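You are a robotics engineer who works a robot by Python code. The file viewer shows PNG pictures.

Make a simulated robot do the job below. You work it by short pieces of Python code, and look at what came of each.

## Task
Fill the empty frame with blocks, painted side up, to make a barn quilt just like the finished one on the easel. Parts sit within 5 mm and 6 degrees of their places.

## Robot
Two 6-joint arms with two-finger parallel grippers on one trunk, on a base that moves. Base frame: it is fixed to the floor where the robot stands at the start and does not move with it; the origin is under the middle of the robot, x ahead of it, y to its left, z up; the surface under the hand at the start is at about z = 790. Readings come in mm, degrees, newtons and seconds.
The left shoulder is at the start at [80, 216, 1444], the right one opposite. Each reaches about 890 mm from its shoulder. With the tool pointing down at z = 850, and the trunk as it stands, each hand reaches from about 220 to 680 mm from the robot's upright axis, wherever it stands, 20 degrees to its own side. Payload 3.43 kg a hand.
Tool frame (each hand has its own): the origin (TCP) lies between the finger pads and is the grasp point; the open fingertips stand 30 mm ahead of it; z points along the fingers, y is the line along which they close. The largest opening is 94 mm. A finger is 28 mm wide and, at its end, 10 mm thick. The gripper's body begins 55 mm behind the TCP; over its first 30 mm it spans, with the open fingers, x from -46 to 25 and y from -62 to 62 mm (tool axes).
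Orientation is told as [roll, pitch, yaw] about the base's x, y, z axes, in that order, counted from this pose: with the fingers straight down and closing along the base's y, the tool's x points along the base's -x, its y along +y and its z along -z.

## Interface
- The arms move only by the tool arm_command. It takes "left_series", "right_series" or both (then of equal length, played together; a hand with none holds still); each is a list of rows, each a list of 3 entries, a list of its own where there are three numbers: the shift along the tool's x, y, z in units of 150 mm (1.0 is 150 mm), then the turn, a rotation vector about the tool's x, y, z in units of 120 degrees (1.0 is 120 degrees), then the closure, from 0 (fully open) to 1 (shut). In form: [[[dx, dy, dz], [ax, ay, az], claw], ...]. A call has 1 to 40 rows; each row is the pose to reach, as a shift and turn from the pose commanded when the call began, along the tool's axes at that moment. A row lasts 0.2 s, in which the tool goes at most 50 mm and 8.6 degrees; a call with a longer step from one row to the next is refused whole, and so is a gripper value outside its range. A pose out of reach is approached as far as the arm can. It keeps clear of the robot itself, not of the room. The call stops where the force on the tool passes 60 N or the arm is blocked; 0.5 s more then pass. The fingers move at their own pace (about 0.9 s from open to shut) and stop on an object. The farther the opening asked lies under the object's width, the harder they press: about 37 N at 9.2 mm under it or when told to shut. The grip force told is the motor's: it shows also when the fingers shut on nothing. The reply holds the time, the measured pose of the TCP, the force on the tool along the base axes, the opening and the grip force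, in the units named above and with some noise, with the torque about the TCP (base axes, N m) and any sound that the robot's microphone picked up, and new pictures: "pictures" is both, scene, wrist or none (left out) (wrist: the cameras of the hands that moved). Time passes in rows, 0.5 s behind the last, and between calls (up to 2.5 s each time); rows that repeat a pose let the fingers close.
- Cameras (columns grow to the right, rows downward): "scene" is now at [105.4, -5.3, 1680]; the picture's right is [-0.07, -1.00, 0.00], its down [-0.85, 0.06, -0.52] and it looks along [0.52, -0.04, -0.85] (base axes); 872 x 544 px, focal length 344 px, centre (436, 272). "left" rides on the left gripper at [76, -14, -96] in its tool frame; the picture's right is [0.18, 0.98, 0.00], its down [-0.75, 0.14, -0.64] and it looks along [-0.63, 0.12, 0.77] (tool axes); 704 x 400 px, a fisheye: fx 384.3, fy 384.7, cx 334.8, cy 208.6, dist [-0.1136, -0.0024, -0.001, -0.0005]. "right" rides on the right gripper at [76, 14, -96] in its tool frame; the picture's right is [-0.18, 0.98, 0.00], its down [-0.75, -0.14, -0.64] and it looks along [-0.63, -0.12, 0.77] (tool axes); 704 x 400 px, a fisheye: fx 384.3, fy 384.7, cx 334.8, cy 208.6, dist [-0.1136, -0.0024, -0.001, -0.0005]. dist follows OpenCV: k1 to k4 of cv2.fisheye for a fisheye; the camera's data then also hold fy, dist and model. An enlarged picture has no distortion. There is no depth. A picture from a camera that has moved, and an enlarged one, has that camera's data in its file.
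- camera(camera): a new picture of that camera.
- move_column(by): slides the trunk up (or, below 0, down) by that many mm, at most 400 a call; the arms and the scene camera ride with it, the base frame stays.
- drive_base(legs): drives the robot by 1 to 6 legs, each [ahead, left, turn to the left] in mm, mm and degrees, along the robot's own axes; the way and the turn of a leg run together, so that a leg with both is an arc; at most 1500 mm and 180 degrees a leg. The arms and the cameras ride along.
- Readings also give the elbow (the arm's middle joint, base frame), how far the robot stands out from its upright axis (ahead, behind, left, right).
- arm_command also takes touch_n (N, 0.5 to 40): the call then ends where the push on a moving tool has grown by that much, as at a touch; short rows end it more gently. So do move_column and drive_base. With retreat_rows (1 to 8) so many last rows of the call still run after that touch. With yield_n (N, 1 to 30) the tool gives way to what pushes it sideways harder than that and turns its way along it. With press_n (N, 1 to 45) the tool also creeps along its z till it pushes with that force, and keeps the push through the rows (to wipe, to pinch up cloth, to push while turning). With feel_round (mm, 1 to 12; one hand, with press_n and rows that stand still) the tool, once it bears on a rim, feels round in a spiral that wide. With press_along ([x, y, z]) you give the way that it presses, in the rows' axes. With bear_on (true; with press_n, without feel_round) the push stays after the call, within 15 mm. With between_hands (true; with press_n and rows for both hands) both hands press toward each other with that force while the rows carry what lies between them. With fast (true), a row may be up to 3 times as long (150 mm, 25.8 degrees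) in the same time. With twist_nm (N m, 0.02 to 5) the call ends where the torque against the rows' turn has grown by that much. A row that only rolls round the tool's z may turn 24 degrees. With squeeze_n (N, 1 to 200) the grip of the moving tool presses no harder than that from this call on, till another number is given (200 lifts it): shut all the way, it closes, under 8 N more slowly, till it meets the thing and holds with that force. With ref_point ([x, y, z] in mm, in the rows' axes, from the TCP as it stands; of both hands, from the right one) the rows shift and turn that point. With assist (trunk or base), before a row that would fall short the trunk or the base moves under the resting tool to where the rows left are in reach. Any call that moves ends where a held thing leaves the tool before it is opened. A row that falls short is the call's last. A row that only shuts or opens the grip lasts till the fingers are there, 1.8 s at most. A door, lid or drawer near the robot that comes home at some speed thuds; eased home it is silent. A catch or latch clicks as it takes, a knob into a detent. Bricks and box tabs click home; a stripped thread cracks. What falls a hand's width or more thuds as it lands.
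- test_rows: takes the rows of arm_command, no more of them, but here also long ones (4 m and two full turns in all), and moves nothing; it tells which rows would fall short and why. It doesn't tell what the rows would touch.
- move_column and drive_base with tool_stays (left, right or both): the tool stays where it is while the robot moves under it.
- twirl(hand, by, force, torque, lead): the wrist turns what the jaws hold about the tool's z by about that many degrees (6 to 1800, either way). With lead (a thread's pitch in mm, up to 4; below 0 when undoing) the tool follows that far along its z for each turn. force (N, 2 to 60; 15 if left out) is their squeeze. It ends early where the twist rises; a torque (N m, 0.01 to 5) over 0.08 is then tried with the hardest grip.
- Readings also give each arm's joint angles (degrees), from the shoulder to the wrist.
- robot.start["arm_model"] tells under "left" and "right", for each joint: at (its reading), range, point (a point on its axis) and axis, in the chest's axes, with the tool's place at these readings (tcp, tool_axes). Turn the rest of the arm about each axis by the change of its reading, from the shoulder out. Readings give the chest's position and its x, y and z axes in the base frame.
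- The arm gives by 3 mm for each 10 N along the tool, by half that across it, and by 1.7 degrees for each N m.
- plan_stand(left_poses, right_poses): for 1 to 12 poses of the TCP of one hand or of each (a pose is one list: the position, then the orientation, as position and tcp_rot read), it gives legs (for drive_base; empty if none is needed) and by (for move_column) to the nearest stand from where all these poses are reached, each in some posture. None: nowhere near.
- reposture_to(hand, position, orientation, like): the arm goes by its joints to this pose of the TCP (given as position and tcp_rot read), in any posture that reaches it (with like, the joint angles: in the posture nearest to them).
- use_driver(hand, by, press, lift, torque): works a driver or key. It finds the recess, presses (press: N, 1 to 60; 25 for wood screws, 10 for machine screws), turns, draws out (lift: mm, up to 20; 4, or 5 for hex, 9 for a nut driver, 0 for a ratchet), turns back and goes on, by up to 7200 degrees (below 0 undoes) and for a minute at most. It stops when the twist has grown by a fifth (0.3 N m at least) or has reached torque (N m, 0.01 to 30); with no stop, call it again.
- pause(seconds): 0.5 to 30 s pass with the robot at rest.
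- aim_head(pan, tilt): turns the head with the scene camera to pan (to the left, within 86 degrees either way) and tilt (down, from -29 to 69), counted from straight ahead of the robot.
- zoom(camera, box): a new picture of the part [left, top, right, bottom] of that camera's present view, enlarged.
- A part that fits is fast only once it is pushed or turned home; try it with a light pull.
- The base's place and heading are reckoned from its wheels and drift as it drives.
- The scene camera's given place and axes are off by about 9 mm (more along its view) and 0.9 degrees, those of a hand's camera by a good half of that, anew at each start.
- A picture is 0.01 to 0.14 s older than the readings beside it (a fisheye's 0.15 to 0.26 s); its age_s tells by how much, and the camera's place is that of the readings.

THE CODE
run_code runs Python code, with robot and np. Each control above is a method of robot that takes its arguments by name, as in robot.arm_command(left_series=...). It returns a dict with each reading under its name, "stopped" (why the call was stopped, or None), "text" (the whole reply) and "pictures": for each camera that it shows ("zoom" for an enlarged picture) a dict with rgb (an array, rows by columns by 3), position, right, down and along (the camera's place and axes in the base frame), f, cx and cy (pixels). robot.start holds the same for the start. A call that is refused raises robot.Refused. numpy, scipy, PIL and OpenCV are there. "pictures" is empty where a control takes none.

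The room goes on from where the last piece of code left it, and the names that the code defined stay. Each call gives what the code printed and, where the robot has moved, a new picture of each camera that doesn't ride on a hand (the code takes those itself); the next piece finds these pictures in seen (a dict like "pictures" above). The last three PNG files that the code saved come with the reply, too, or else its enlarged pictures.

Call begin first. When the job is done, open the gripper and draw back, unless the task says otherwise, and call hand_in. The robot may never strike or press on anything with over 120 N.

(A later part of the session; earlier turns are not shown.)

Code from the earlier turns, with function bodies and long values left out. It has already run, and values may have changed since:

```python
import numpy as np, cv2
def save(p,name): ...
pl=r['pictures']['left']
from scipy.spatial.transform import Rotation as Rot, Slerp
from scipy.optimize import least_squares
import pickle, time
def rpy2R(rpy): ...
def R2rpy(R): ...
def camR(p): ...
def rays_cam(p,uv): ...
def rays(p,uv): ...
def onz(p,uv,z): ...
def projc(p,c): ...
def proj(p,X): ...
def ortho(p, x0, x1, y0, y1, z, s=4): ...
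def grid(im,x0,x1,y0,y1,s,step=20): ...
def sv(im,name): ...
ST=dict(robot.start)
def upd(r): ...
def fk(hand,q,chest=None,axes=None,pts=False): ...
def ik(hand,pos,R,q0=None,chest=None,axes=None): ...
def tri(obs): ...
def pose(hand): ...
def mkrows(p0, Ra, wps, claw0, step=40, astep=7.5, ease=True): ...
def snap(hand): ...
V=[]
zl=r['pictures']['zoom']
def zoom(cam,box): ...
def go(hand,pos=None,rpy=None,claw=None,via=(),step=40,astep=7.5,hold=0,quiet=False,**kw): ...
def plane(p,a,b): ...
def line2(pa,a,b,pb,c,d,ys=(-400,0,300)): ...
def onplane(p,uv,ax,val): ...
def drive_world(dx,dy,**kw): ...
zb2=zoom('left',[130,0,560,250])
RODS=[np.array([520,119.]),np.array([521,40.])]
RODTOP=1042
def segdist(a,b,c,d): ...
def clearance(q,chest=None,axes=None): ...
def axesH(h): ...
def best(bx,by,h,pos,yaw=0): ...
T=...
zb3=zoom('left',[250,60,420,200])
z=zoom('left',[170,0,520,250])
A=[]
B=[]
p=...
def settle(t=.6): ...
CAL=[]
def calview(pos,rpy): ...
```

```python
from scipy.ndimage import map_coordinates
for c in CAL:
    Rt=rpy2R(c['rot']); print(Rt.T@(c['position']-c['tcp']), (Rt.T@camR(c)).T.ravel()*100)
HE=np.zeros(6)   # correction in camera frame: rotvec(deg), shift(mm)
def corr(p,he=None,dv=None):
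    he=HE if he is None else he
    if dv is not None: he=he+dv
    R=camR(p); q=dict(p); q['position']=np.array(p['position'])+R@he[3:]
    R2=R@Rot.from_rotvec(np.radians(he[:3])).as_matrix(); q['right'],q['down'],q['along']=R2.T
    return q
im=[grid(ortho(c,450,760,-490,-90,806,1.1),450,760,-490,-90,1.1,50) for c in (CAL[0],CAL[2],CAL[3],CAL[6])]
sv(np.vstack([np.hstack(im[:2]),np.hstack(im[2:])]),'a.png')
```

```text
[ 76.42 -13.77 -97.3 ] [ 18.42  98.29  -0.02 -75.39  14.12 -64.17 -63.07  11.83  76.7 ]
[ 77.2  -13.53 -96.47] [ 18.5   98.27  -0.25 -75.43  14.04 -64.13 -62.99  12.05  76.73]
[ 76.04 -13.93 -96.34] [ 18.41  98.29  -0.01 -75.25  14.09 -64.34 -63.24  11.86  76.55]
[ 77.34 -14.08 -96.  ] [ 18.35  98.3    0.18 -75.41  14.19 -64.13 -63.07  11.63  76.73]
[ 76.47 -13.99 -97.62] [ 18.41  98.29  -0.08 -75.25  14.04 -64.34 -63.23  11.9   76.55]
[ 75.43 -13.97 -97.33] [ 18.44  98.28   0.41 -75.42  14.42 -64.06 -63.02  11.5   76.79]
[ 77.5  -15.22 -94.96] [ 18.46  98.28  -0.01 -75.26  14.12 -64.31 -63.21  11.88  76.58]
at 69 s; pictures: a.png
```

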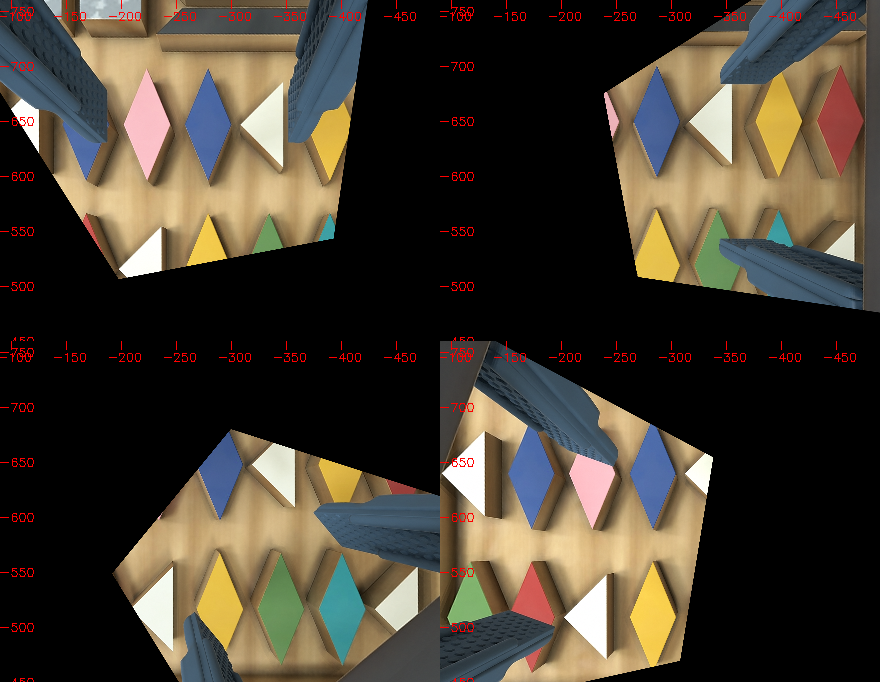

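```python
S22,C22=np.sin(np.radians(22.5)),np.cos(np.radians(22.5))
DIM=dict(a=54.,t=54.,s=54.,bl=230.,bw=22.)
def shape(kind,D=None):
    D=DIM if D is None else D
    if kind=='D': a=D['a']; return np.array([[a*C22,0],[0,a*S22],[-a*C22,0],[0,-a*S22]])
    if kind=='T': h=D['t']/2**.5; return np.array([[h,-h/2],[0,h/2],[-h,-h/2]])   # origin halfway between apex(+y) and hypotenuse
    if kind=='S': h=D['s']/2; return np.array([[h,-h],[h,h],[-h,h],[-h,-h]])
    if kind=='B': L=D['bl']/2; w=D['bw']; return np.array([[L,-w/2],[L-w,w/2],[-L+w,w/2],[-L,-w/2]])  # long side at -y
def rot2(th): c,s=np.cos(np.radians(th)),np.sin(np.radians(th)); return np.array([[c,-s],[s,c]])
def poly(kind,xyt,z,D=None):
    P=shape(kind,D)@rot2(xyt[2]).T+np.array(xyt[:2]); return np.c_[P,np.full(len(P),z)]
def isc(col,c):
    r,g,b=[c[...,i].astype(float) for i in range(3)]; s=r+g+b+1e-6
    if col=='blue': return (b>1.45*g)&(b>1.6*r)
    if col=='red': return (r>1.9*g)&(r>1.8*b)&(b>.72*g)
    if col=='green': return (g>1.15*r)&(g>1.2*b)
    if col=='yellow': return (r>2.0*b)&(g>1.7*b)&(r>165)&(g>.72*r)
    if col=='teal': return (g>1.6*r)&(b>1.6*r)&(g>.88*b)&(g>110)
    if col=='pink': return (r>1.15*g)&(b>g)&(r>170)
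    if col=='white': return (s>500)&(b>.83*r)&(g>.94*r)
    if col=='dark': return (s<330)&(abs(r-g)<12)&(abs(b-g)<12)
    if col=='tin': return (s>270)&(b>.98*r)&(b<1.3*r)
def sample(img,uv):
    sh=uv.shape[:-1]; m=uv.reshape(-1,1,2).astype(np.float32)
    out=[cv2.remap(img,m[i:i+30000,:,0],m[i:i+30000,:,1],cv2.INTER_LINEAR,borderValue=(-1,-1,-1)) for i in range(0,len(m),30000)]
    return np.concatenate(out).reshape(*sh,3)
def find_edges(p,P3,col,w=3.,n=14,marg=.1):
    # P3: ccw polygon (3D). Search +-w mm along outward normal. returns list (edge idx, uv)
    img=np.asarray(p['rgb']).astype(np.float32); out=[]; H,W=img.shape[:2]
    nz=np.cross(P3[1]-P3[0],P3[2]-P3[1]); nz/=np.linalg.norm(nz)
    for i in range(len(P3)):
        a,b=P3[i],P3[(i+1)%len(P3)]; L=np.linalg.norm(b-a); d=(b-a)/L; nr=np.cross(d,nz)
        nn=max(n,int(L/6)); mg=max(2.5,min(marg*L,6))
        for s in np.linspace(mg,L-mg,nn):
            X=a+d*s
            if (X-p['position'])@p['along']<20: continue
            u0,u1,u2=proj(p,[X,X+nr,X+d]); t=(u2-u0)/np.linalg.norm(u2-u0); nv=np.array([t[1],-t[0]]); k=nv@(u1-u0)
            if k<0: nv=-nv; k=-k
            m=int(w*k)+6; ts=np.arange(-m,m+.1,.5); uv=u0+ts[:,None]*nv
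            ok=(uv[:,0]>1)&(uv[:,0]<W-2)&(uv[:,1]>1)&(uv[:,1]<H-2)
            if not ok.all(): continue
            c=(sample(img,uv)+sample(img,uv+t)+sample(img,uv-t))/3
            ins=isc(col,c)
            cand=[j for j in range(9,len(ts)-6) if ins[j-8:j].all() and not ins[j]]
            if not cand: continue
            j=min(cand,key=lambda j:abs(ts[j]))
            cin=c[j-8:j-4].mean(0); dist=np.linalg.norm(c-cin,axis=1)
            seg=dist[j-4:j+6]; top=seg[:8].max()
            if top<22: continue
            co=c[j+5]
            if co[2]>1.35*co[0] and co[2]<1.42*co[1] and co[1]>1.15*co[0] and col!='teal' and p.get('fingers',True): continue  # finger
            jj=np.argmax(seg>top/2)
            if jj==0: continue
            f=(top/2-seg[jj-1])/(seg[jj]-seg[jj-1]); tt=ts[j-4+jj-1]+f*.5
            out.append((i,u0+tt*nv))
    return out
def eres(p,P3,idx,dirs):
    # residual (mm-ish: distance from ray to edge line)
    a=P3[idx]; b=P3[(idx+1)%len(P3)]; o=p['position']; d=dirs@camR(p).T
    n=np.cross(b-a,d); n/=np.linalg.norm(n,axis=1,keepdims=True)
    return np.sum((a-o)*n,1)
TR={}
for i,(k,c) in enumerate([('T','white'),('D','blue'),('D','pink'),('D','blue'),('T','white'),('D','yellow'),('D','red')]): TR['f%d'%i]=[k,c,np.array([646,-118-55.3*i,0.])]
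for i,(k,c) in enumerate([('D','green'),('D','red'),('T','white'),('D','yellow'),('D','green'),('D','teal'),('T','white')]): TR['n%d'%i]=[k,c,np.array([515,-118-55.5*i,0.])]
ZT=806.
def bundle(views,items,ws,z0,he0,dims=('a','t'),sig=(.1,.7),fixhe=False,verbose=True,dv0=None):
    names=list(items); nv=len(views)
    x=np.r_[he0,z0,[DIM[d] for d in dims],np.concatenate([items[n][2] for n in names]),np.zeros(6*nv) if dv0 is None else dv0.ravel()]
    x0=x.copy(); o1=7+len(dims); o2=o1+3*len(names)
    def un(x):
        D=dict(DIM); D.update(zip(dims,x[7:o1])); return x[:6],x[6],D,x[o1:o2].reshape(-1,3),x[o2:].reshape(-1,6)
    for w in ws:
        he,z,D,ps,dv=un(x); obs=[]
        for vi,v in enumerate(views):
            q=corr(v,he,dv[vi])
            for ni,n in enumerate(names):
                e=find_edges(q,poly(items[n][0],ps[ni],z,D),items[n][1],w)
                if len(e)>3: obs.append((vi,ni,np.array([a for a,b in e]),rays_cam(v,[b for a,b in e])))
        def f(x):
            he,z,D,ps,dv=un(x); Q=[corr(v,he,dv[vi]) for vi,v in enumerate(views)]
            r=[eres(Q[vi],poly(items[names[ni]][0],ps[ni],z,D),idx,d)/.15 for vi,ni,idx,d in obs]
            r=np.concatenate(r); r=np.sign(r)*np.sqrt(2*np.log1p(r*r/2))*1.0 if w<2.1 else np.sign(r)*np.sqrt(2*(np.sqrt(1+r*r)-1))
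            return np.r_[r*.5,(dv/np.r_[[sig[0]]*3,[sig[1]]*3]).ravel(),(he-he0)/(1e-4 if fixhe else np.r_[[1.]*3,[5.]*3]),(x[6:o2]-x0[6:o2])/20]
        s=least_squares(f,x,max_nfev=15); x=s.x
        he,z,D,ps,dv=un(x)
        rr=np.concatenate([eres(corr(views[vi],he,dv[vi]),poly(items[names[ni]][0],ps[ni],z,D),idx,d) for vi,ni,idx,d in obs])
        if verbose: print('w',w,'n',len(rr),'med|r| %.3f'%np.median(abs(rr)),'he',he,'z %.2f'%z,{d:round(D[d],2) for d in dims})
    cov=np.linalg.inv(s.jac.T@s.jac); sd=np.sqrt(np.diag(cov))
    return he,z,D,dict(zip(names,ps)),dv,sd[:o1]
t=time.time(); he,z,D,ps,dv,sd=bundle(CAL,TR,[9,5,2,1.2],ZT,np.zeros(6)); print(time.time()-t); print(sd); print(dv); print(ps)
```

```text
w 9 n 1770 med|r| 0.055 he [ 0.24 -0.16  0.09 -4.64  0.65  0.59] z 813.52 {'a': np.float64(52.5), 't': np.float64(52.8)}
w 5 n 1891 med|r| 0.054 he [ 0.26 -0.12  0.06 -4.72  0.32  0.26] z 811.51 {'a': np.float64(53.08), 't': np.float64(53.37)}
w 2 n 1930 med|r| 0.056 he [ 0.26 -0.11  0.06 -4.77  0.18  0.1 ] z 810.70 {'a': np.float64(53.33), 't': np.float64(53.63)}
w 1.2 n 1928 med|r| 0.055 he [ 0.25 -0.11  0.07 -4.77  0.16  0.08] z 810.64 {'a': np.float64(53.36), 't': np.float64(53.65)}
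16.602237224578857
[0.05 0.34 0.41 0.55 3.13 3.74 5.13 0.48 0.48]
[[-0.01 -0.06 -0.04 -0.16 -0.91  0.3 ]
 [-0.   -0.04 -0.   -0.61  0.14  0.04]
 [ 0.14  0.03  0.01  0.28  0.01 -1.06]
 [-0.03  0.03  0.06  0.23  0.21  0.28]
 [ 0.03  0.   -0.02  0.17  0.1   0.37]
 [-0.07  0.04 -0.01  0.34 -0.2   0.34]
 [-0.06  0.    0.01 -0.34  0.66 -0.27]]
{'f0': array([ 643.57, -117.21,   -0.08]), 'f1': array([ 643.46, -177.46,   -0.06]), 'f2': array([ 643.23, -231.62,   -0.06]), 'f3': array([ 643.3 , -285.48,   -0.06]), 'f4': array([ 643.17, -333.19,   -0.08]), 'f5': array([ 642.76, -393.48,    0.02]), 'f6': array([ 643.  , -447.56,   -0.06]), 'n0': array([ 515.72, -123.3 ,   -0.03]), 'n1': array([ 515.37, -177.25,   -0.12]), 'n2': array([ 515.45, -225.1 ,   -0.09]), 'n3': array([ 515.63, -285.44,    0.01]), 'n4': array([ 515.18, -339.29,   -0.01]), 'n5': array([ 515.1 , -393.37,    0.  ]), 'n6': array([ 515.06, -440.99,   -0.16])}
at 69 s; pictures: none, as the robot has not moved
```

```python
for n in TR: TR[n][2]=ps[n]
DIM.update(a=D['a'],t=D['t']); HE=he.copy(); ZT=z
for pos,rpy in [([600,-280,910],[25,0,0]),([600,-320,910],[-25,0,0]),([560,-290,920],[0,-25,0]),([600,-290,900],[0,12,0]),([560,-300,900],[0,-25,-90])]:
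    q,e=ik('left',np.array(pos,float),rpy2R(rpy)); print(q,e,clearance(q))
    if e<.5: calview(pos,rpy)
go('left',[640,-290,930],[0,0,-10])
t=time.time(); he,z,D,ps,dv,sd=bundle(CAL,TR,[5,2,1.2],ZT,HE); print(time.time()-t); print(sd); print(dv); print(ps)
```

```text
[  24.88    8.79    0.     88.74  -20.22 -113.29   35.86] 1.3841176263835778e-11 198.98606696631288
left [599.7, -281.0, 910.0] [24.9, -0.1, -0.3] F [0.3, 0.7, -0.3] open 94.2 stop None
[ 42.05  -2.76   0.   102.33  22.68 -88.84  25.86] 2.798351091600981e-13 163.69467856747
left [599.7, -318.8, 910.8] [-24.8, 0.0, 0.0] F [0.6, 0.1, 0.1] open 94.2 stop None
[ 19.34 -14.03   0.   114.6  -18.1  -83.23  46.26] 5.619305608218168e-13 205.49398342113165
left [561.0, -289.4, 919.7] [0.0, -24.9, -0.1] F [-0.8, 0.5, 0.3] open 94.2 stop None
[  37.22    7.29    0.     91.29    6.11 -109.     30.45] 7.42139188277541e-13 176.5641404359646
left [599.3, -290.0, 901.9] [0.0, 11.9, -0.2] F [-0.5, 0.4, 0.4] open 94.2 stop None
[ 42.48  -9.89   0.   107.39  22.79 -87.09 -65.34] 5.665925571536514e-13 168.77325527892833
left [560.2, -300.2, 898.2] [-0.6, -24.9, -90.0] F [-0.2, 0.1, 0.1] open 94.2 stop None
left [638.8, -290.5, 929.4] [0.1, 0.0, -10.1] F [0.7, -0.2, 0.4] open 94.2 stop None
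w 5 n 3324 med|r| 0.051 he [ 0.27 -0.06  0.01 -4.64  2.12 -1.17] z 814.74 {'a': np.float64(52.88), 't': np.float64(53.18)}
w 2 n 3384 med|r| 0.053 he [ 0.28 -0.07  0.01 -4.66  2.3  -1.95] z 814.15 {'a': np.float64(53.26), 't': np.float64(53.56)}
w 1.2 n 3392 med|r| 0.053 he [ 0.28 -0.06  0.01 -4.67  2.3  -1.97] z 814.12 {'a': np.float64(53.28), 't': np.float64(53.57)}
29.596052885055542
[0.04 0.09 0.1  0.31 0.63 0.99 1.03 0.36 0.36]
[[-0.02 -0.06 -0.04 -0.41 -0.87  0.02]
 [-0.   -0.06 -0.   -0.81  0.21 -0.33]
 [ 0.14  0.06  0.04  0.08  0.11 -1.37]
 [-0.    0.03  0.06  0.15  0.37 -0.05]
 [ 0.02 -0.01 -0.02  0.02  0.22  0.02]
 [-0.09  0.04 -0.01  0.1  -0.15 -0.06]
 [-0.06 -0.01  0.   -0.5   0.65 -0.71]
 [-0.01 -0.03 -0.    0.18 -0.49  0.6 ]
 [ 0.03  0.11  0.01  0.68  0.27  1.33]
 [ 0.   -0.03  0.01 -0.39 -0.05 -0.35]
 [ 0.02 -0.08 -0.02  0.73 -0.33  0.46]
 [-0.03  0.05 -0.03  0.16  0.1   0.39]]
{'f0': array([ 643.33, -117.43,    0.  ]), 'f1': array([ 643.36, -177.59,    0.02]), 'f2': array([ 643.15, -231.69,   -0.02]), 'f3': array([ 643.3 , -285.47,    0.  ]), 'f4': array([ 643.21, -333.12,   -0.  ]), 'f5': array([ 642.85, -393.35,    0.02]), 'f6': array([ 643.19, -447.29,   -0.1 ]), 'n0': array([ 515.59, -123.68,    0.05]), 'n1': array([ 515.33, -177.55,   -0.04]), 'n2': array([ 515.51, -225.33,   -0.01]), 'n3': array([ 515.76, -285.58,    0.03]), 'n4': array([ 515.4 , -339.37,    0.06]), 'n5': array([ 515.41, -393.31,    0.05]), 'n6': array([ 515.45, -440.81,   -0.1 ])}
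at 87 s; pictures: scene, 114_zoom.png, 117_zoom.png, 120_zoom.png
```

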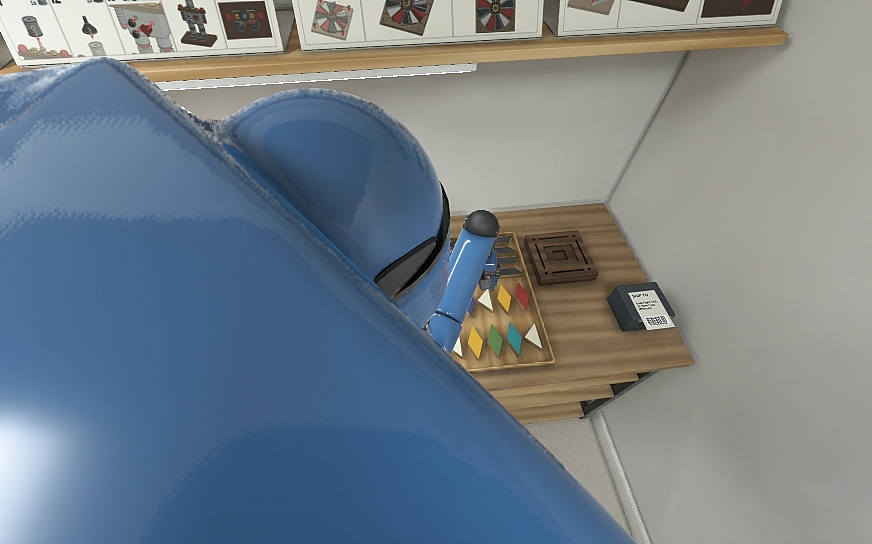

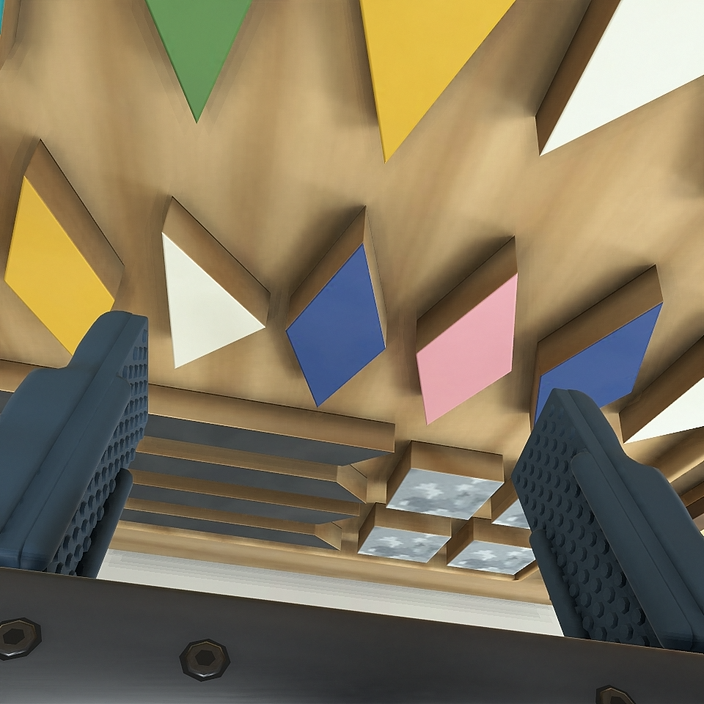

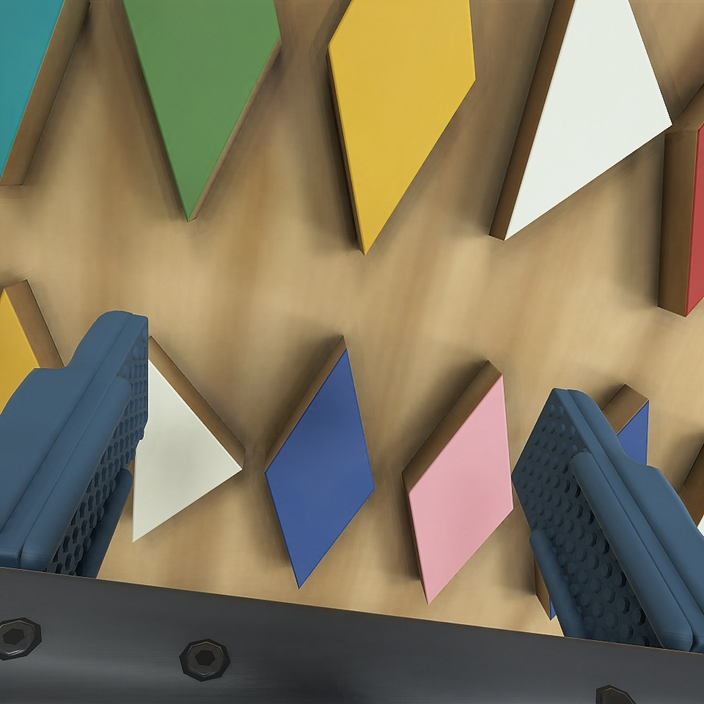

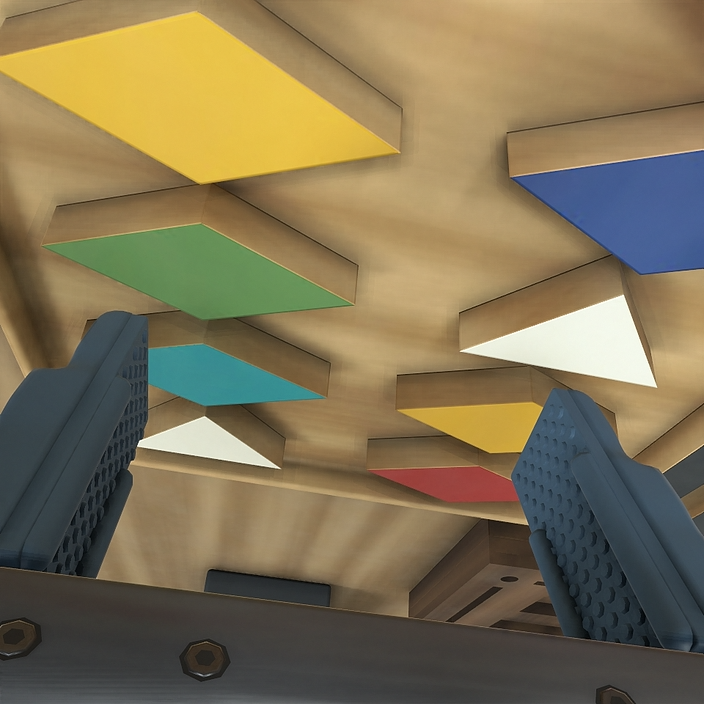

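```python
for n in TR: TR[n][2]=ps[n]
DIM.update(a=D['a'],t=D['t']); HE=he.copy(); ZT=z
q=corr(CAL[-1],HE,dv[-1])
def vdrop(q,top,bot,z):
    X=onz(q,top,z)[0]; hs=np.arange(0,30,.05); uv=proj(q,X-np.outer(hs,[0,0,1])); d=np.linalg.norm(uv-bot,axis=1); return X,hs[d.argmin()],d.min()
print(vdrop(q,[400,153],[402,108],ZT),vdrop(q,[355,305],[358,265],ZT),vdrop(q,[510,177],[507,132],ZT))
for c,d in zip(CAL,dv):
    Rt=rpy2R(c['rot']); print(camR(c).T@(c['tcp']+Rt@[76,-14,-96]-c['position']), d[3:])
def look(box=[170,30,520,250],t=1.0):
    settle(t); return corr(zoom('left',box))
go('left',[560,-200,930],[0,0,90]); ra=look([100,60,620,330]); save(ra,'a.png')
go('left',[680,-160,930],[0,0,100]); rb=look([200,60,700,330]); save(rb,'b.png')
print(clearance(ST['left_joint angles']))
```

```text
(array([ 565.2 , -285.75,  814.12]), np.float64(17.95), np.float64(0.2516889902060535)) (array([ 565.33, -339.53,  814.12]), np.float64(17.85), np.float64(0.4012550844778758)) (array([ 593.88, -285.72,  814.12]), np.float64(17.85), np.float64(0.0977330047746593))
[-0.31 -0.55  1.24] [-0.41 -0.87  0.02]
[-0.69  0.53  1.06] [-0.81  0.21 -0.33]
[-0.08 -0.2   0.28] [ 0.08  0.11 -1.37]
[-0.17  1.02  0.86] [ 0.15  0.37 -0.05]
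[-0.1  -0.69  1.53] [0.02 0.22 0.02]
[ 0.08 -1.29  0.66] [ 0.1  -0.15 -0.06]
[0.92 1.97 0.3 ] [-0.5   0.65 -0.71]
[ 0.39 -0.45  0.85] [ 0.18 -0.49  0.6 ]
[1.3  0.03 1.76] [0.68 0.27 1.33]
[ 0.32 -0.18  1.15] [-0.39 -0.05 -0.35]
[ 0.77 -0.05  0.98] [ 0.73 -0.33  0.46]
[-0.16  0.06  1.78] [0.16 0.1  0.39]
left [559.6, -198.4, 930.1] [-0.2, 0.1, 90.5] F [-0.1, -0.1, -0.6] open 94.2 stop None
left [681.7, -159.5, 929.3] [0.2, 0.2, 99.9] F [-0.7, -0.6, -0.2] open 94.2 stop None
119.54725020860187
at 94 s; pictures: scene, a.png, b.png
```

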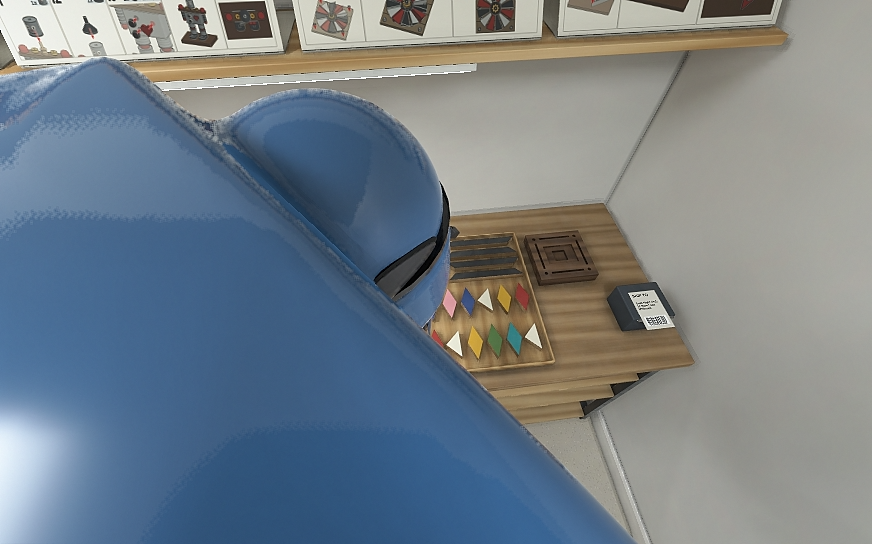

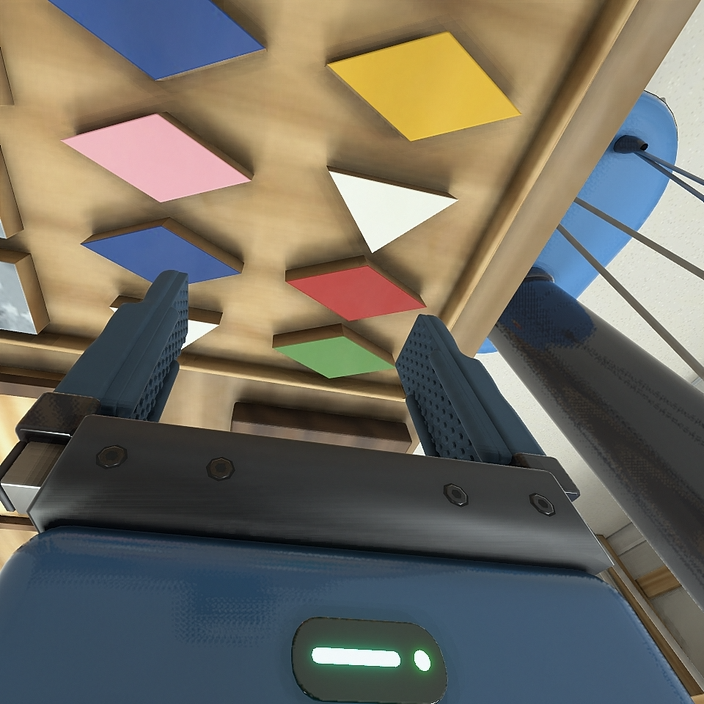

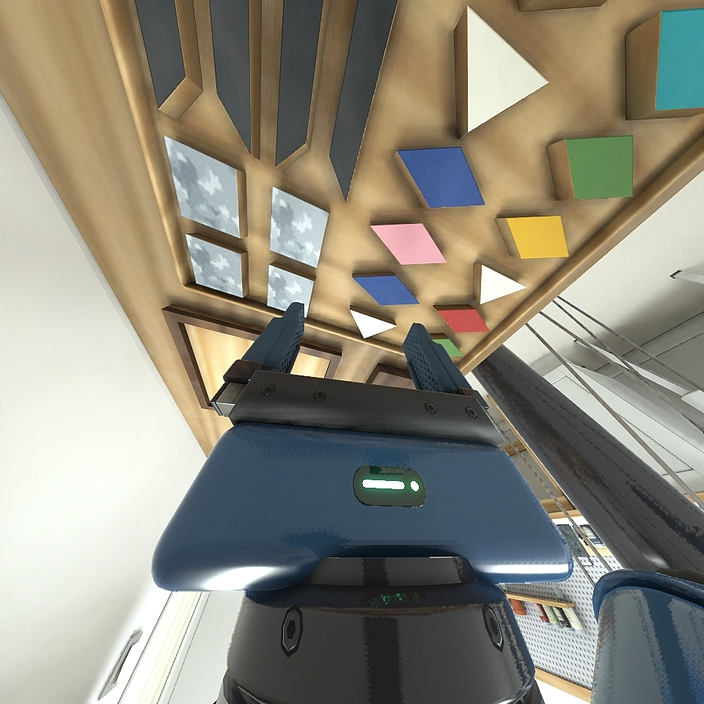

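```python
C=lambda p:corr(p)
print('rodR top',tri([(C(V[1]),[568,187]),(C(V[3]),[68,58])]))
print('rodR base',tri([(C(V[1]),[464,61]),(C(V[2]),[396,139])]))
print('rodL base',tri([(C(V[1]),[432,122]),(C(V[2]),[328,160]),(C(zl),[472,196])]))
print('rodL top',onplane(C(zl),[[680,287]],0,520))
print('NR',tri([(C(pl),[175,40]),(C(V[3]),[251,122])]))
print('NL',tri([(C(pl),[430,68]),(C(V[0]),[349,118]),(C(V[1]),[282,152]),(C(V[2]),[196,85])]))
print('FL',tri([(C(pl),[377,254]),(C(V[1]),[90,105]),(C(V[3]),[560,123])]))
print('FR',tri([(C(V[0]),[69,28]),(C(V[3]),[411,239])]))
print('easel frame bottom far',tri([(C(pl),[457,152]),(C(V[0]),[299,177]),(C(V[2]),[131,52])]))
print('easel star centre',tri([(C(pl),[585,105]),(C(V[0]),[439,252]),(C(V[2]),[112,220])]))
print('easel top far',tri([(C(pl),[612,318]),(C(V[2]),[-8,219])]))
print('ledge far',tri([(C(pl),[443,128]),(C(V[0]),[310,150]),(C(V[1]),[230,158])]))
ims=[grid(ortho(C(p),620,980,-100,280,806,1.2),620,980,-100,280,1.2,50) for p in (pl,V[0],V[1],V[3])]
sv(np.vstack([np.hstack(ims[:2]),np.hstack(ims[2:])]),'a.png')
sv(grid(ortho(rb,700,930,-500,-80,ZT,2),700,930,-500,-80,2,20),'b.png')
```

```text
rodR top (array([ 514.6,   44.8, 1024.5]), [0.2, 0.2])
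rodR base (array([523.8,  43.1, 819.7]), [1.3, 1.3])
rodL base (array([519.8, 123.5, 814.6]), [1.9, 1.3, 0.6])
rodL top [[ 520.    122.24 1034.46]]
NR (array([652.8, -26.4, 845. ]), [2.6, 2.6])
NL (array([659.8, 225.2, 806. ]), [2.2, 2.4, 2.0, 1.8])
FL (array([914.5, 218.9, 825.7]), [10.4, 2.7, 8.0])
FR (array([900.8, -35.8, 839.4]), [3.9, 3.9])
easel frame bottom far (array([737.3, 273.1, 824.3]), [4.2, 2.2, 1.9])
easel star centre (array([606.4, 324.2, 936.2]), [0.3, 0.5, 0.1])
easel top far (array([ 718. ,  356.9, 1056.5]), [10.9, 10.9])
ledge far (array([719. , 254.4, 805.4]), [5.7, 3.3, 2.4])
at 94 s; pictures: a.png, b.png
```

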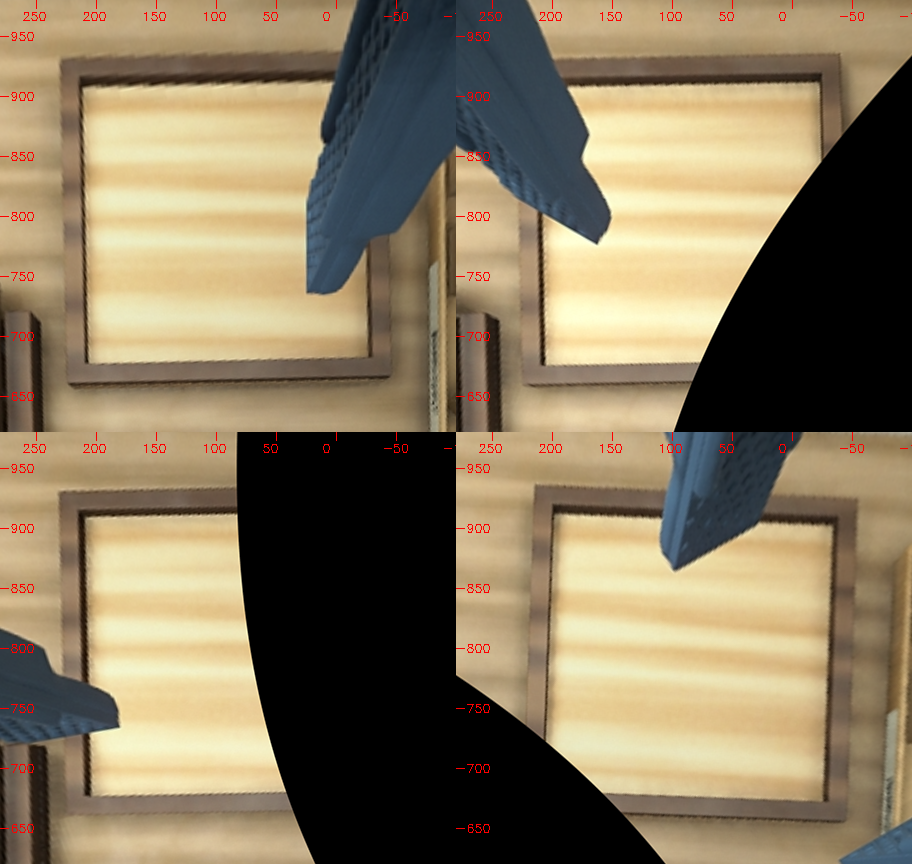

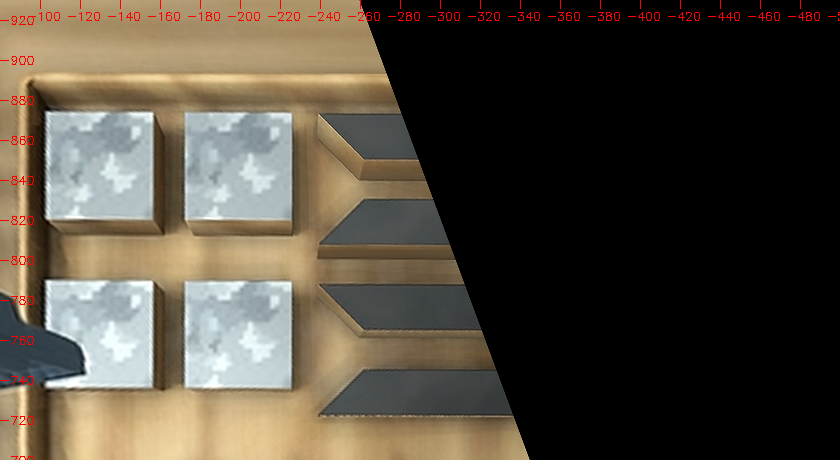

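```python
RODS=[np.array([520,122.]),np.array([520,43.])]; RODTOP=1036
def heading(): A=np.array(ST['chest axes']); return np.degrees(np.arctan2(A[0][1],A[0][0]))
def aik(pos,yaw,cz,base=None):
    bx,by,h=(ST['chest position'][0],ST['chest position'][1],heading()) if base is None else base
    v=rot2(-h)@(np.array(pos[:2])-[bx,by])-[79.6,215.7]; r=np.linalg.norm(v); q1=np.degrees(np.arctan2(v[1],v[0]))
    dz=pos[2]+205-(cz+.2); L=np.hypot(r,dz); L1,L2=364.4,319.7
    if L>=L1+L2: return None
    bend=np.degrees(np.arccos((L*L-L1*L1-L2*L2)/(2*L1*L2))); al=np.degrees(np.arccos((L*L+L1*L1-L2*L2)/(2*L*L1)))
    q2=np.degrees(np.arctan2(dz,r))-al+84.15; q4=bend+12.48
    return np.array([q1,q2,0,q4,0,-(q2+q4),yaw-h-q1])
def clearance(q,chest=None,axes=None):
    T,R,P=fk('left',q,chest,axes,pts=True)
    caps=[(P[1],P[3],52),(P[3],P[4],48),(P[4],P[5],43),(P[5],T+R@[0,0,-100],50),(T+R@[0,-45,-85],T+R@[0,45,-85],45),(T+R@[76,-14,-96],T+R@[60,-14,-130],30),(T+R@[0,0,-50],T+R@[0,0,20],40)]
    return min(segdist(a,b,np.r_[r,800],np.r_[r,RODTOP])-rad-4 for a,b,rad in caps for r in RODS)
MINCL=14
def feas(pos,yaw,cz,base=None,q4min=29,val=False):
    q=aik(pos,yaw,cz,base)
    if q is None or q[3]<q4min or q[3]>135 or abs(q[5])>112 or abs(q[0])>105 or abs(q[6])>169: return -999 if val else False
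    bx,by,h=(ST['chest position'][0],ST['chest position'][1],heading()) if base is None else base
    c=clearance(q,np.array([bx,by,cz]),axesH(h)) if pos[1]>-130 else 99
    return c if val else c>=MINCL
def czbest(pos,yaw,base=None,q4min=32):
    for cz in range(1506,1060,-4):
        q=aik(pos,yaw,cz,base)
        if q is not None and q[3]>=q4min: return cz
def CZ(): return ST['chest position'][2]
def column(to,stay=True,**kw):
    by=to-CZ()
    if abs(by)<2: return
    while abs(by)>390:
        upd(robot.move_column(by=float(np.sign(by)*300),**({'tool_stays':'left'} if stay else {}))); by=to-CZ()
    r=upd(robot.move_column(by=float(by),**({'tool_stays':'left'} if stay else {}),**kw))
    if r['stopped'] or abs(CZ()-to)>4: print('column:',r['stopped'],CZ(),to)
    return r
def curyaw():
    return heading()+ST['left_joint angles'][0]+ST['left_joint angles'][6]
def plan(wps,czf=None):
    p0=pose('left')[0]; y0=curyaw(); S=[np.r_[p0,y0]]
    for w in wps:
        w=np.array(w,float); a=S[-1]; n=max(1,int(np.ceil(max(np.linalg.norm(w[:3]-a[:3])/30,abs(w[3]-a[3])/7.5))))
        S+= [a+(w-a)*i/n for i in range(1,n+1)]
    cache={}
    def F(i,cz):
        k=(i,round(cz))
        if k not in cache: cache[k]=feas(S[i][:3],S[i][3],cz)
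        return cache[k]
    def run(i,cz):
        while i+1<len(S) and F(i+1,cz): i+=1
        return i
    steps=[]; i=0; cz=CZ(); aim=czf if czf is not None else cz
    for it in range(12):
        j=run(i,cz)
        if j>i: steps.append(('arm',S[i+1:j+1])); i=j
        if i==len(S)-1: break
        c=[cz]
        for sg in (1,-1):
            k=cz+sg*8
            while 1060<k<=1507 and F(i,k): c.append(k); k+=sg*8
        k=max(c,key=lambda k:(run(i,k),-abs(k-aim)))
        if run(i,k)==i: raise RuntimeError('no way at %s'%S[i])
        steps.append(('col',k)); cz=k
    else: raise RuntimeError('too many')
    if czf is not None and abs(czf-cz)>3:
        if not all(F(i,k) for k in np.linspace(cz,czf,6)[1:]): raise RuntimeError('final column not feasible %s'%[feas(S[i][:3],S[i][3],k,val=True) for k in np.linspace(cz,czf,6)])
        steps.append(('col',czf))
    return steps
def travel(*wps,czf=None):
    steps=plan(wps,czf)
    for k,s in steps:
        if k=='col': column(s)
        else:
            for o in range(0,len(s),34):
                ss=s[o:o+34]; r=go('left',ss[-1][:3],[0,0,ss[-1][3]],via=[(w[:3],[0,0,w[3]]) for w in ss[:-1]],quiet=True,step=45,astep=8.3)
                if r['stopped']: raise RuntimeError(r['text'])
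    if steps and steps[-1][0]=='col': go('left',wps[-1][:3],[0,0,wps[-1][3]],quiet=True)
    print('at',ST['left_position'],ST['left_tcp_rot'],'cz',CZ(),'clear %.0f'%clearance(ST['left_joint angles']))
print(aik(pose('left')[0],curyaw(),CZ()),ST['left_joint angles'])
for t in T:
    cz=czbest([*t,837],0); print(t,cz,feas([*t,837],0,cz,val=True),feas([*t,880],0,min(1506,cz+43),val=True))
FAR=[]
travel([770,-300,900,-20],czf=1380); FAR.append(look([120,0,570,260])); save(FAR[-1],'a.png')
```

```text
[  56.83    6.72    0.     98.03    0.   -104.75  109.27] [56.9, 6.8, 0.0, 98.3, 0.3, -105.1, 109.2]
(902, 93) 1254 40.736631070449604 71.51084767716226
(902, 60) 1278 55.924908285124985 85.04432951205811
(688, 93) 1506 16.765782159818414 30.27632879641037
(795, 200) 1378 49.90694224088327 84.77516677715434
(860, 158) 1298 32.66350026833483 69.2443962388345
(730, 158) 1486 50.62430251152105 62.53419254089145
(868, 93) 1334 57.205411507833674 93.15588802774536
(795, 166) 1402 49.9222092693701 85.04492545445461
(530, -130) 1506 99 99
(520, -450) 1506 99 99
(885, -365) 1210 99 99
(885, -330) 1254 99 99
(860, -205) 1386 99 99
at [770.1, -298.3, 901.8] [0.1, 0.1, -19.9] cz 1379.9 clear 168
at 101 s; pictures: scene, a.png
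```

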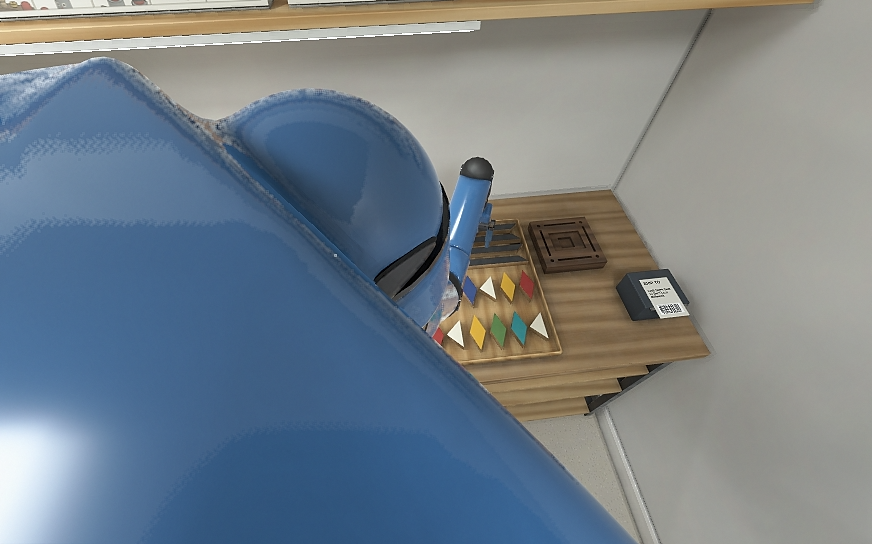

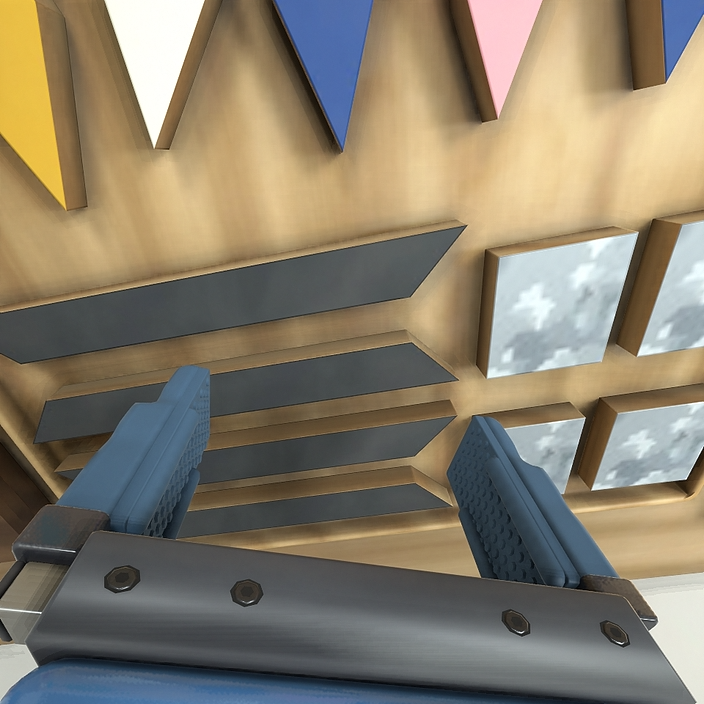

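```python
BX=[120,0,570,260]
travel([820,-340,915,-20],czf=1360); FAR.append(look(BX))
travel([800,-330,915,-90]); FAR.append(look(BX))
travel([800,-290,915,60]); FAR.append(look(BX))
travel([810,-190,915,10]); FAR.append(look(BX))
for i,(x,y) in enumerate([(763,-129),(763,-199),(847,-129),(847,-199)]): TR['s%d'%i]=['S','tin',np.array([x,y,0.])]
for i,(x,th) in enumerate([(734,-90),(777,90),(819,-90),(862,90)]): TR['b%d'%i]=['B','dark',np.array([x,-353,th*1.])]
DIM.update(s=53.6,bl=228,bw=22.5)
t=time.time(); he,z,D,ps,dv,sd=bundle(FAR,TR,[4,2,1.2],ZT,np.zeros(6),dims=('a','t','s','bl','bw'),fixhe=True); print(time.time()-t); print(sd); print(dv); print(ps)
def draw(p,polys,col=(255,0,255)):
    im=np.ascontiguousarray(p['rgb']).copy()
    for P in polys:
        if ((P-p['position'])@p['along']).min()<10: continue
        cv2.polylines(im,[(proj(p,P)*16).astype(np.int32)],True,col,1,cv2.LINE_AA,4)
    return im
sv(draw(corr(FAR[2],np.zeros(6),dv[2]),[poly(TR[n][0],ps[n],z,D) for n in TR]),'a.png')
```

```text
at [819.6, -339.3, 915.7] [-0.3, -0.1, -20.2] cz 1362.1 clear 201
at [799.2, -330.4, 915.0] [-0.2, -0.3, -89.9] cz 1362.1 clear 189
at [799.2, -291.0, 915.2] [0.1, -0.1, 59.7] cz 1362.1 clear 168
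at [811.5, -188.3, 916.2] [-0.2, -0.1, 10.3] cz 1362.1 clear 123
w 4 n 2233 med|r| 0.082 he [ 0. -0. -0.  0.  0.  0.] z 815.64 {'a': np.float64(52.92), 't': np.float64(53.41), 's': np.float64(53.48), 'bl': np.float64(230.19), 'bw': np.float64(22.34)}
w 2 n 2250 med|r| 0.074 he [ 0. -0. -0.  0.  0.  0.] z 815.14 {'a': np.float64(53.12), 't': np.float64(53.57), 's': np.float64(53.65), 'bl': np.float64(230.62), 'bw': np.float64(22.4)}
w 1.2 n 2255 med|r| 0.074 he [ 0. -0. -0.  0.  0.  0.] z 815.13 {'a': np.float64(53.15), 't': np.float64(53.58), 's': np.float64(53.65), 'bl': np.float64(230.72), 'bw': np.float64(22.41)}
21.81447672843933
[0.   0.   0.   0.   0.   0.   1.08 0.31 0.36 0.28 1.22 0.12]
[[ 0.12 -0.04  0.    0.21  0.14 -0.17]
 [-0.08  0.06 -0.13  0.54  0.24  0.14]
 [ 0.03  0.04  0.01  0.39  0.49 -0.3 ]
 [-0.04 -0.01  0.04  1.1  -0.56  0.39]
 [ 0.03 -0.13 -0.03 -0.84 -0.11  0.1 ]]
{'f0': array([ 643.63, -117.6 ,    0.07]), 'f1': array([ 643.39, -177.47,    0.16]), 'f2': array([ 643.89, -231.22,   -0.02]), 'f3': array([ 643.36, -284.8 ,    0.11]), 'f4': array([ 643.6 , -332.01,   -0.01]), 'f5': array([ 643.91, -392.  ,    0.  ]), 'f6': array([ 643.95, -445.78,   -0.31]), 'n0': array([ 515.59, -123.68,    0.05]), 'n1': array([ 515.33, -177.55,   -0.04]), 'n2': array([ 515.51, -225.33,   -0.01]), 'n3': array([ 515.76, -285.58,    0.03]), 'n4': array([ 515.4 , -339.37,    0.06]), 'n5': array([ 515.41, -393.31,    0.05]), 'n6': array([ 515.45, -440.81,   -0.1 ]), 's0': array([ 762.83, -129.78,   -0.06]), 's1': array([ 762.82, -199.31,    0.04]), 's2': array([ 847.18, -129.84,    0.02]), 's3': array([ 847.22, -199.3 ,    0.12]), 'b0': array([ 733.86, -354.84,  -89.99]), 'b1': array([ 776.65, -355.2 ,   90.03]), 'b2': array([ 819.34, -355.15,  -90.06]), 'b3': array([ 862.06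, -355.15,   89.97])}
at 116 s; pictures: scene, a.png
```

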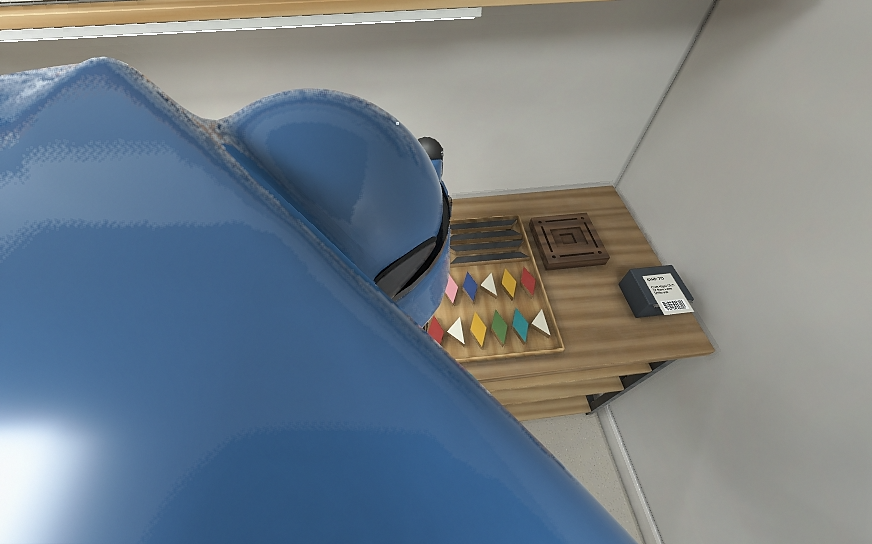

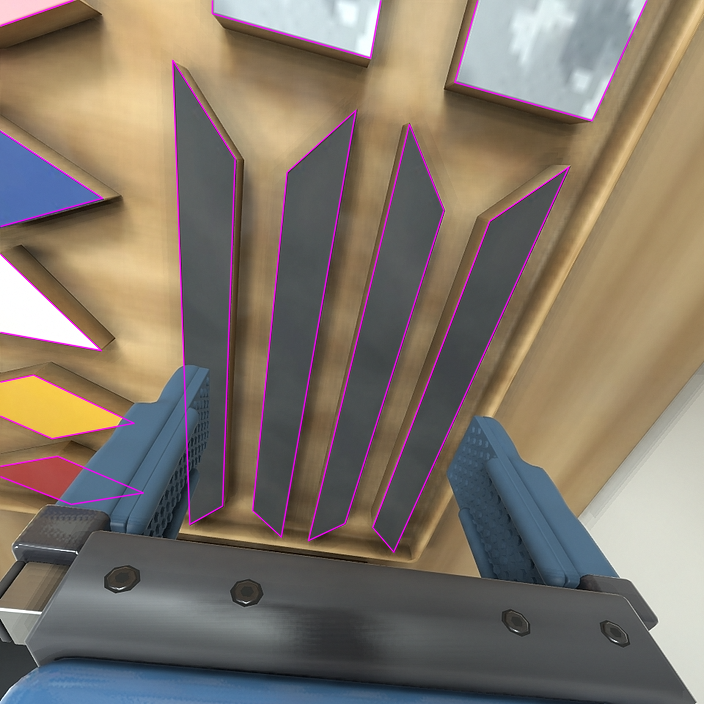

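```python
for n in ['s0','s1','s2','s3','b0','b1','b2','b3']: TR[n][2]=ps[n]
DIM.update(a=53.25,t=53.55,s=53.7,bl=230.8,bw=22.4)
FV=[]
travel([800,-20,920,40],czf=1450); FV.append(look(BX)); save(FV[-1],'a.png')
travel([780,90,920,0],czf=1490); FV.append(look(BX)); save(FV[-1],'b.png')
travel([790,110,920,-80]); FV.append(look(BX)); save(FV[-1],'c.png')
```

```text
column: None 1444.2 1450
at [800.3, -19.4, 918.8] [0.1, 0.1, 39.7] cz 1444.2 clear 79
at [779.4, 90.7, 919.4] [0.1, -0.1, 0.1] cz 1491.8 clear 76
at [789.4, 108.9, 920.6] [-0.4, -0.4, -80.1] cz 1491.8 clear 92
at 130 s; pictures: scene, a.png, b.png, c.png
```

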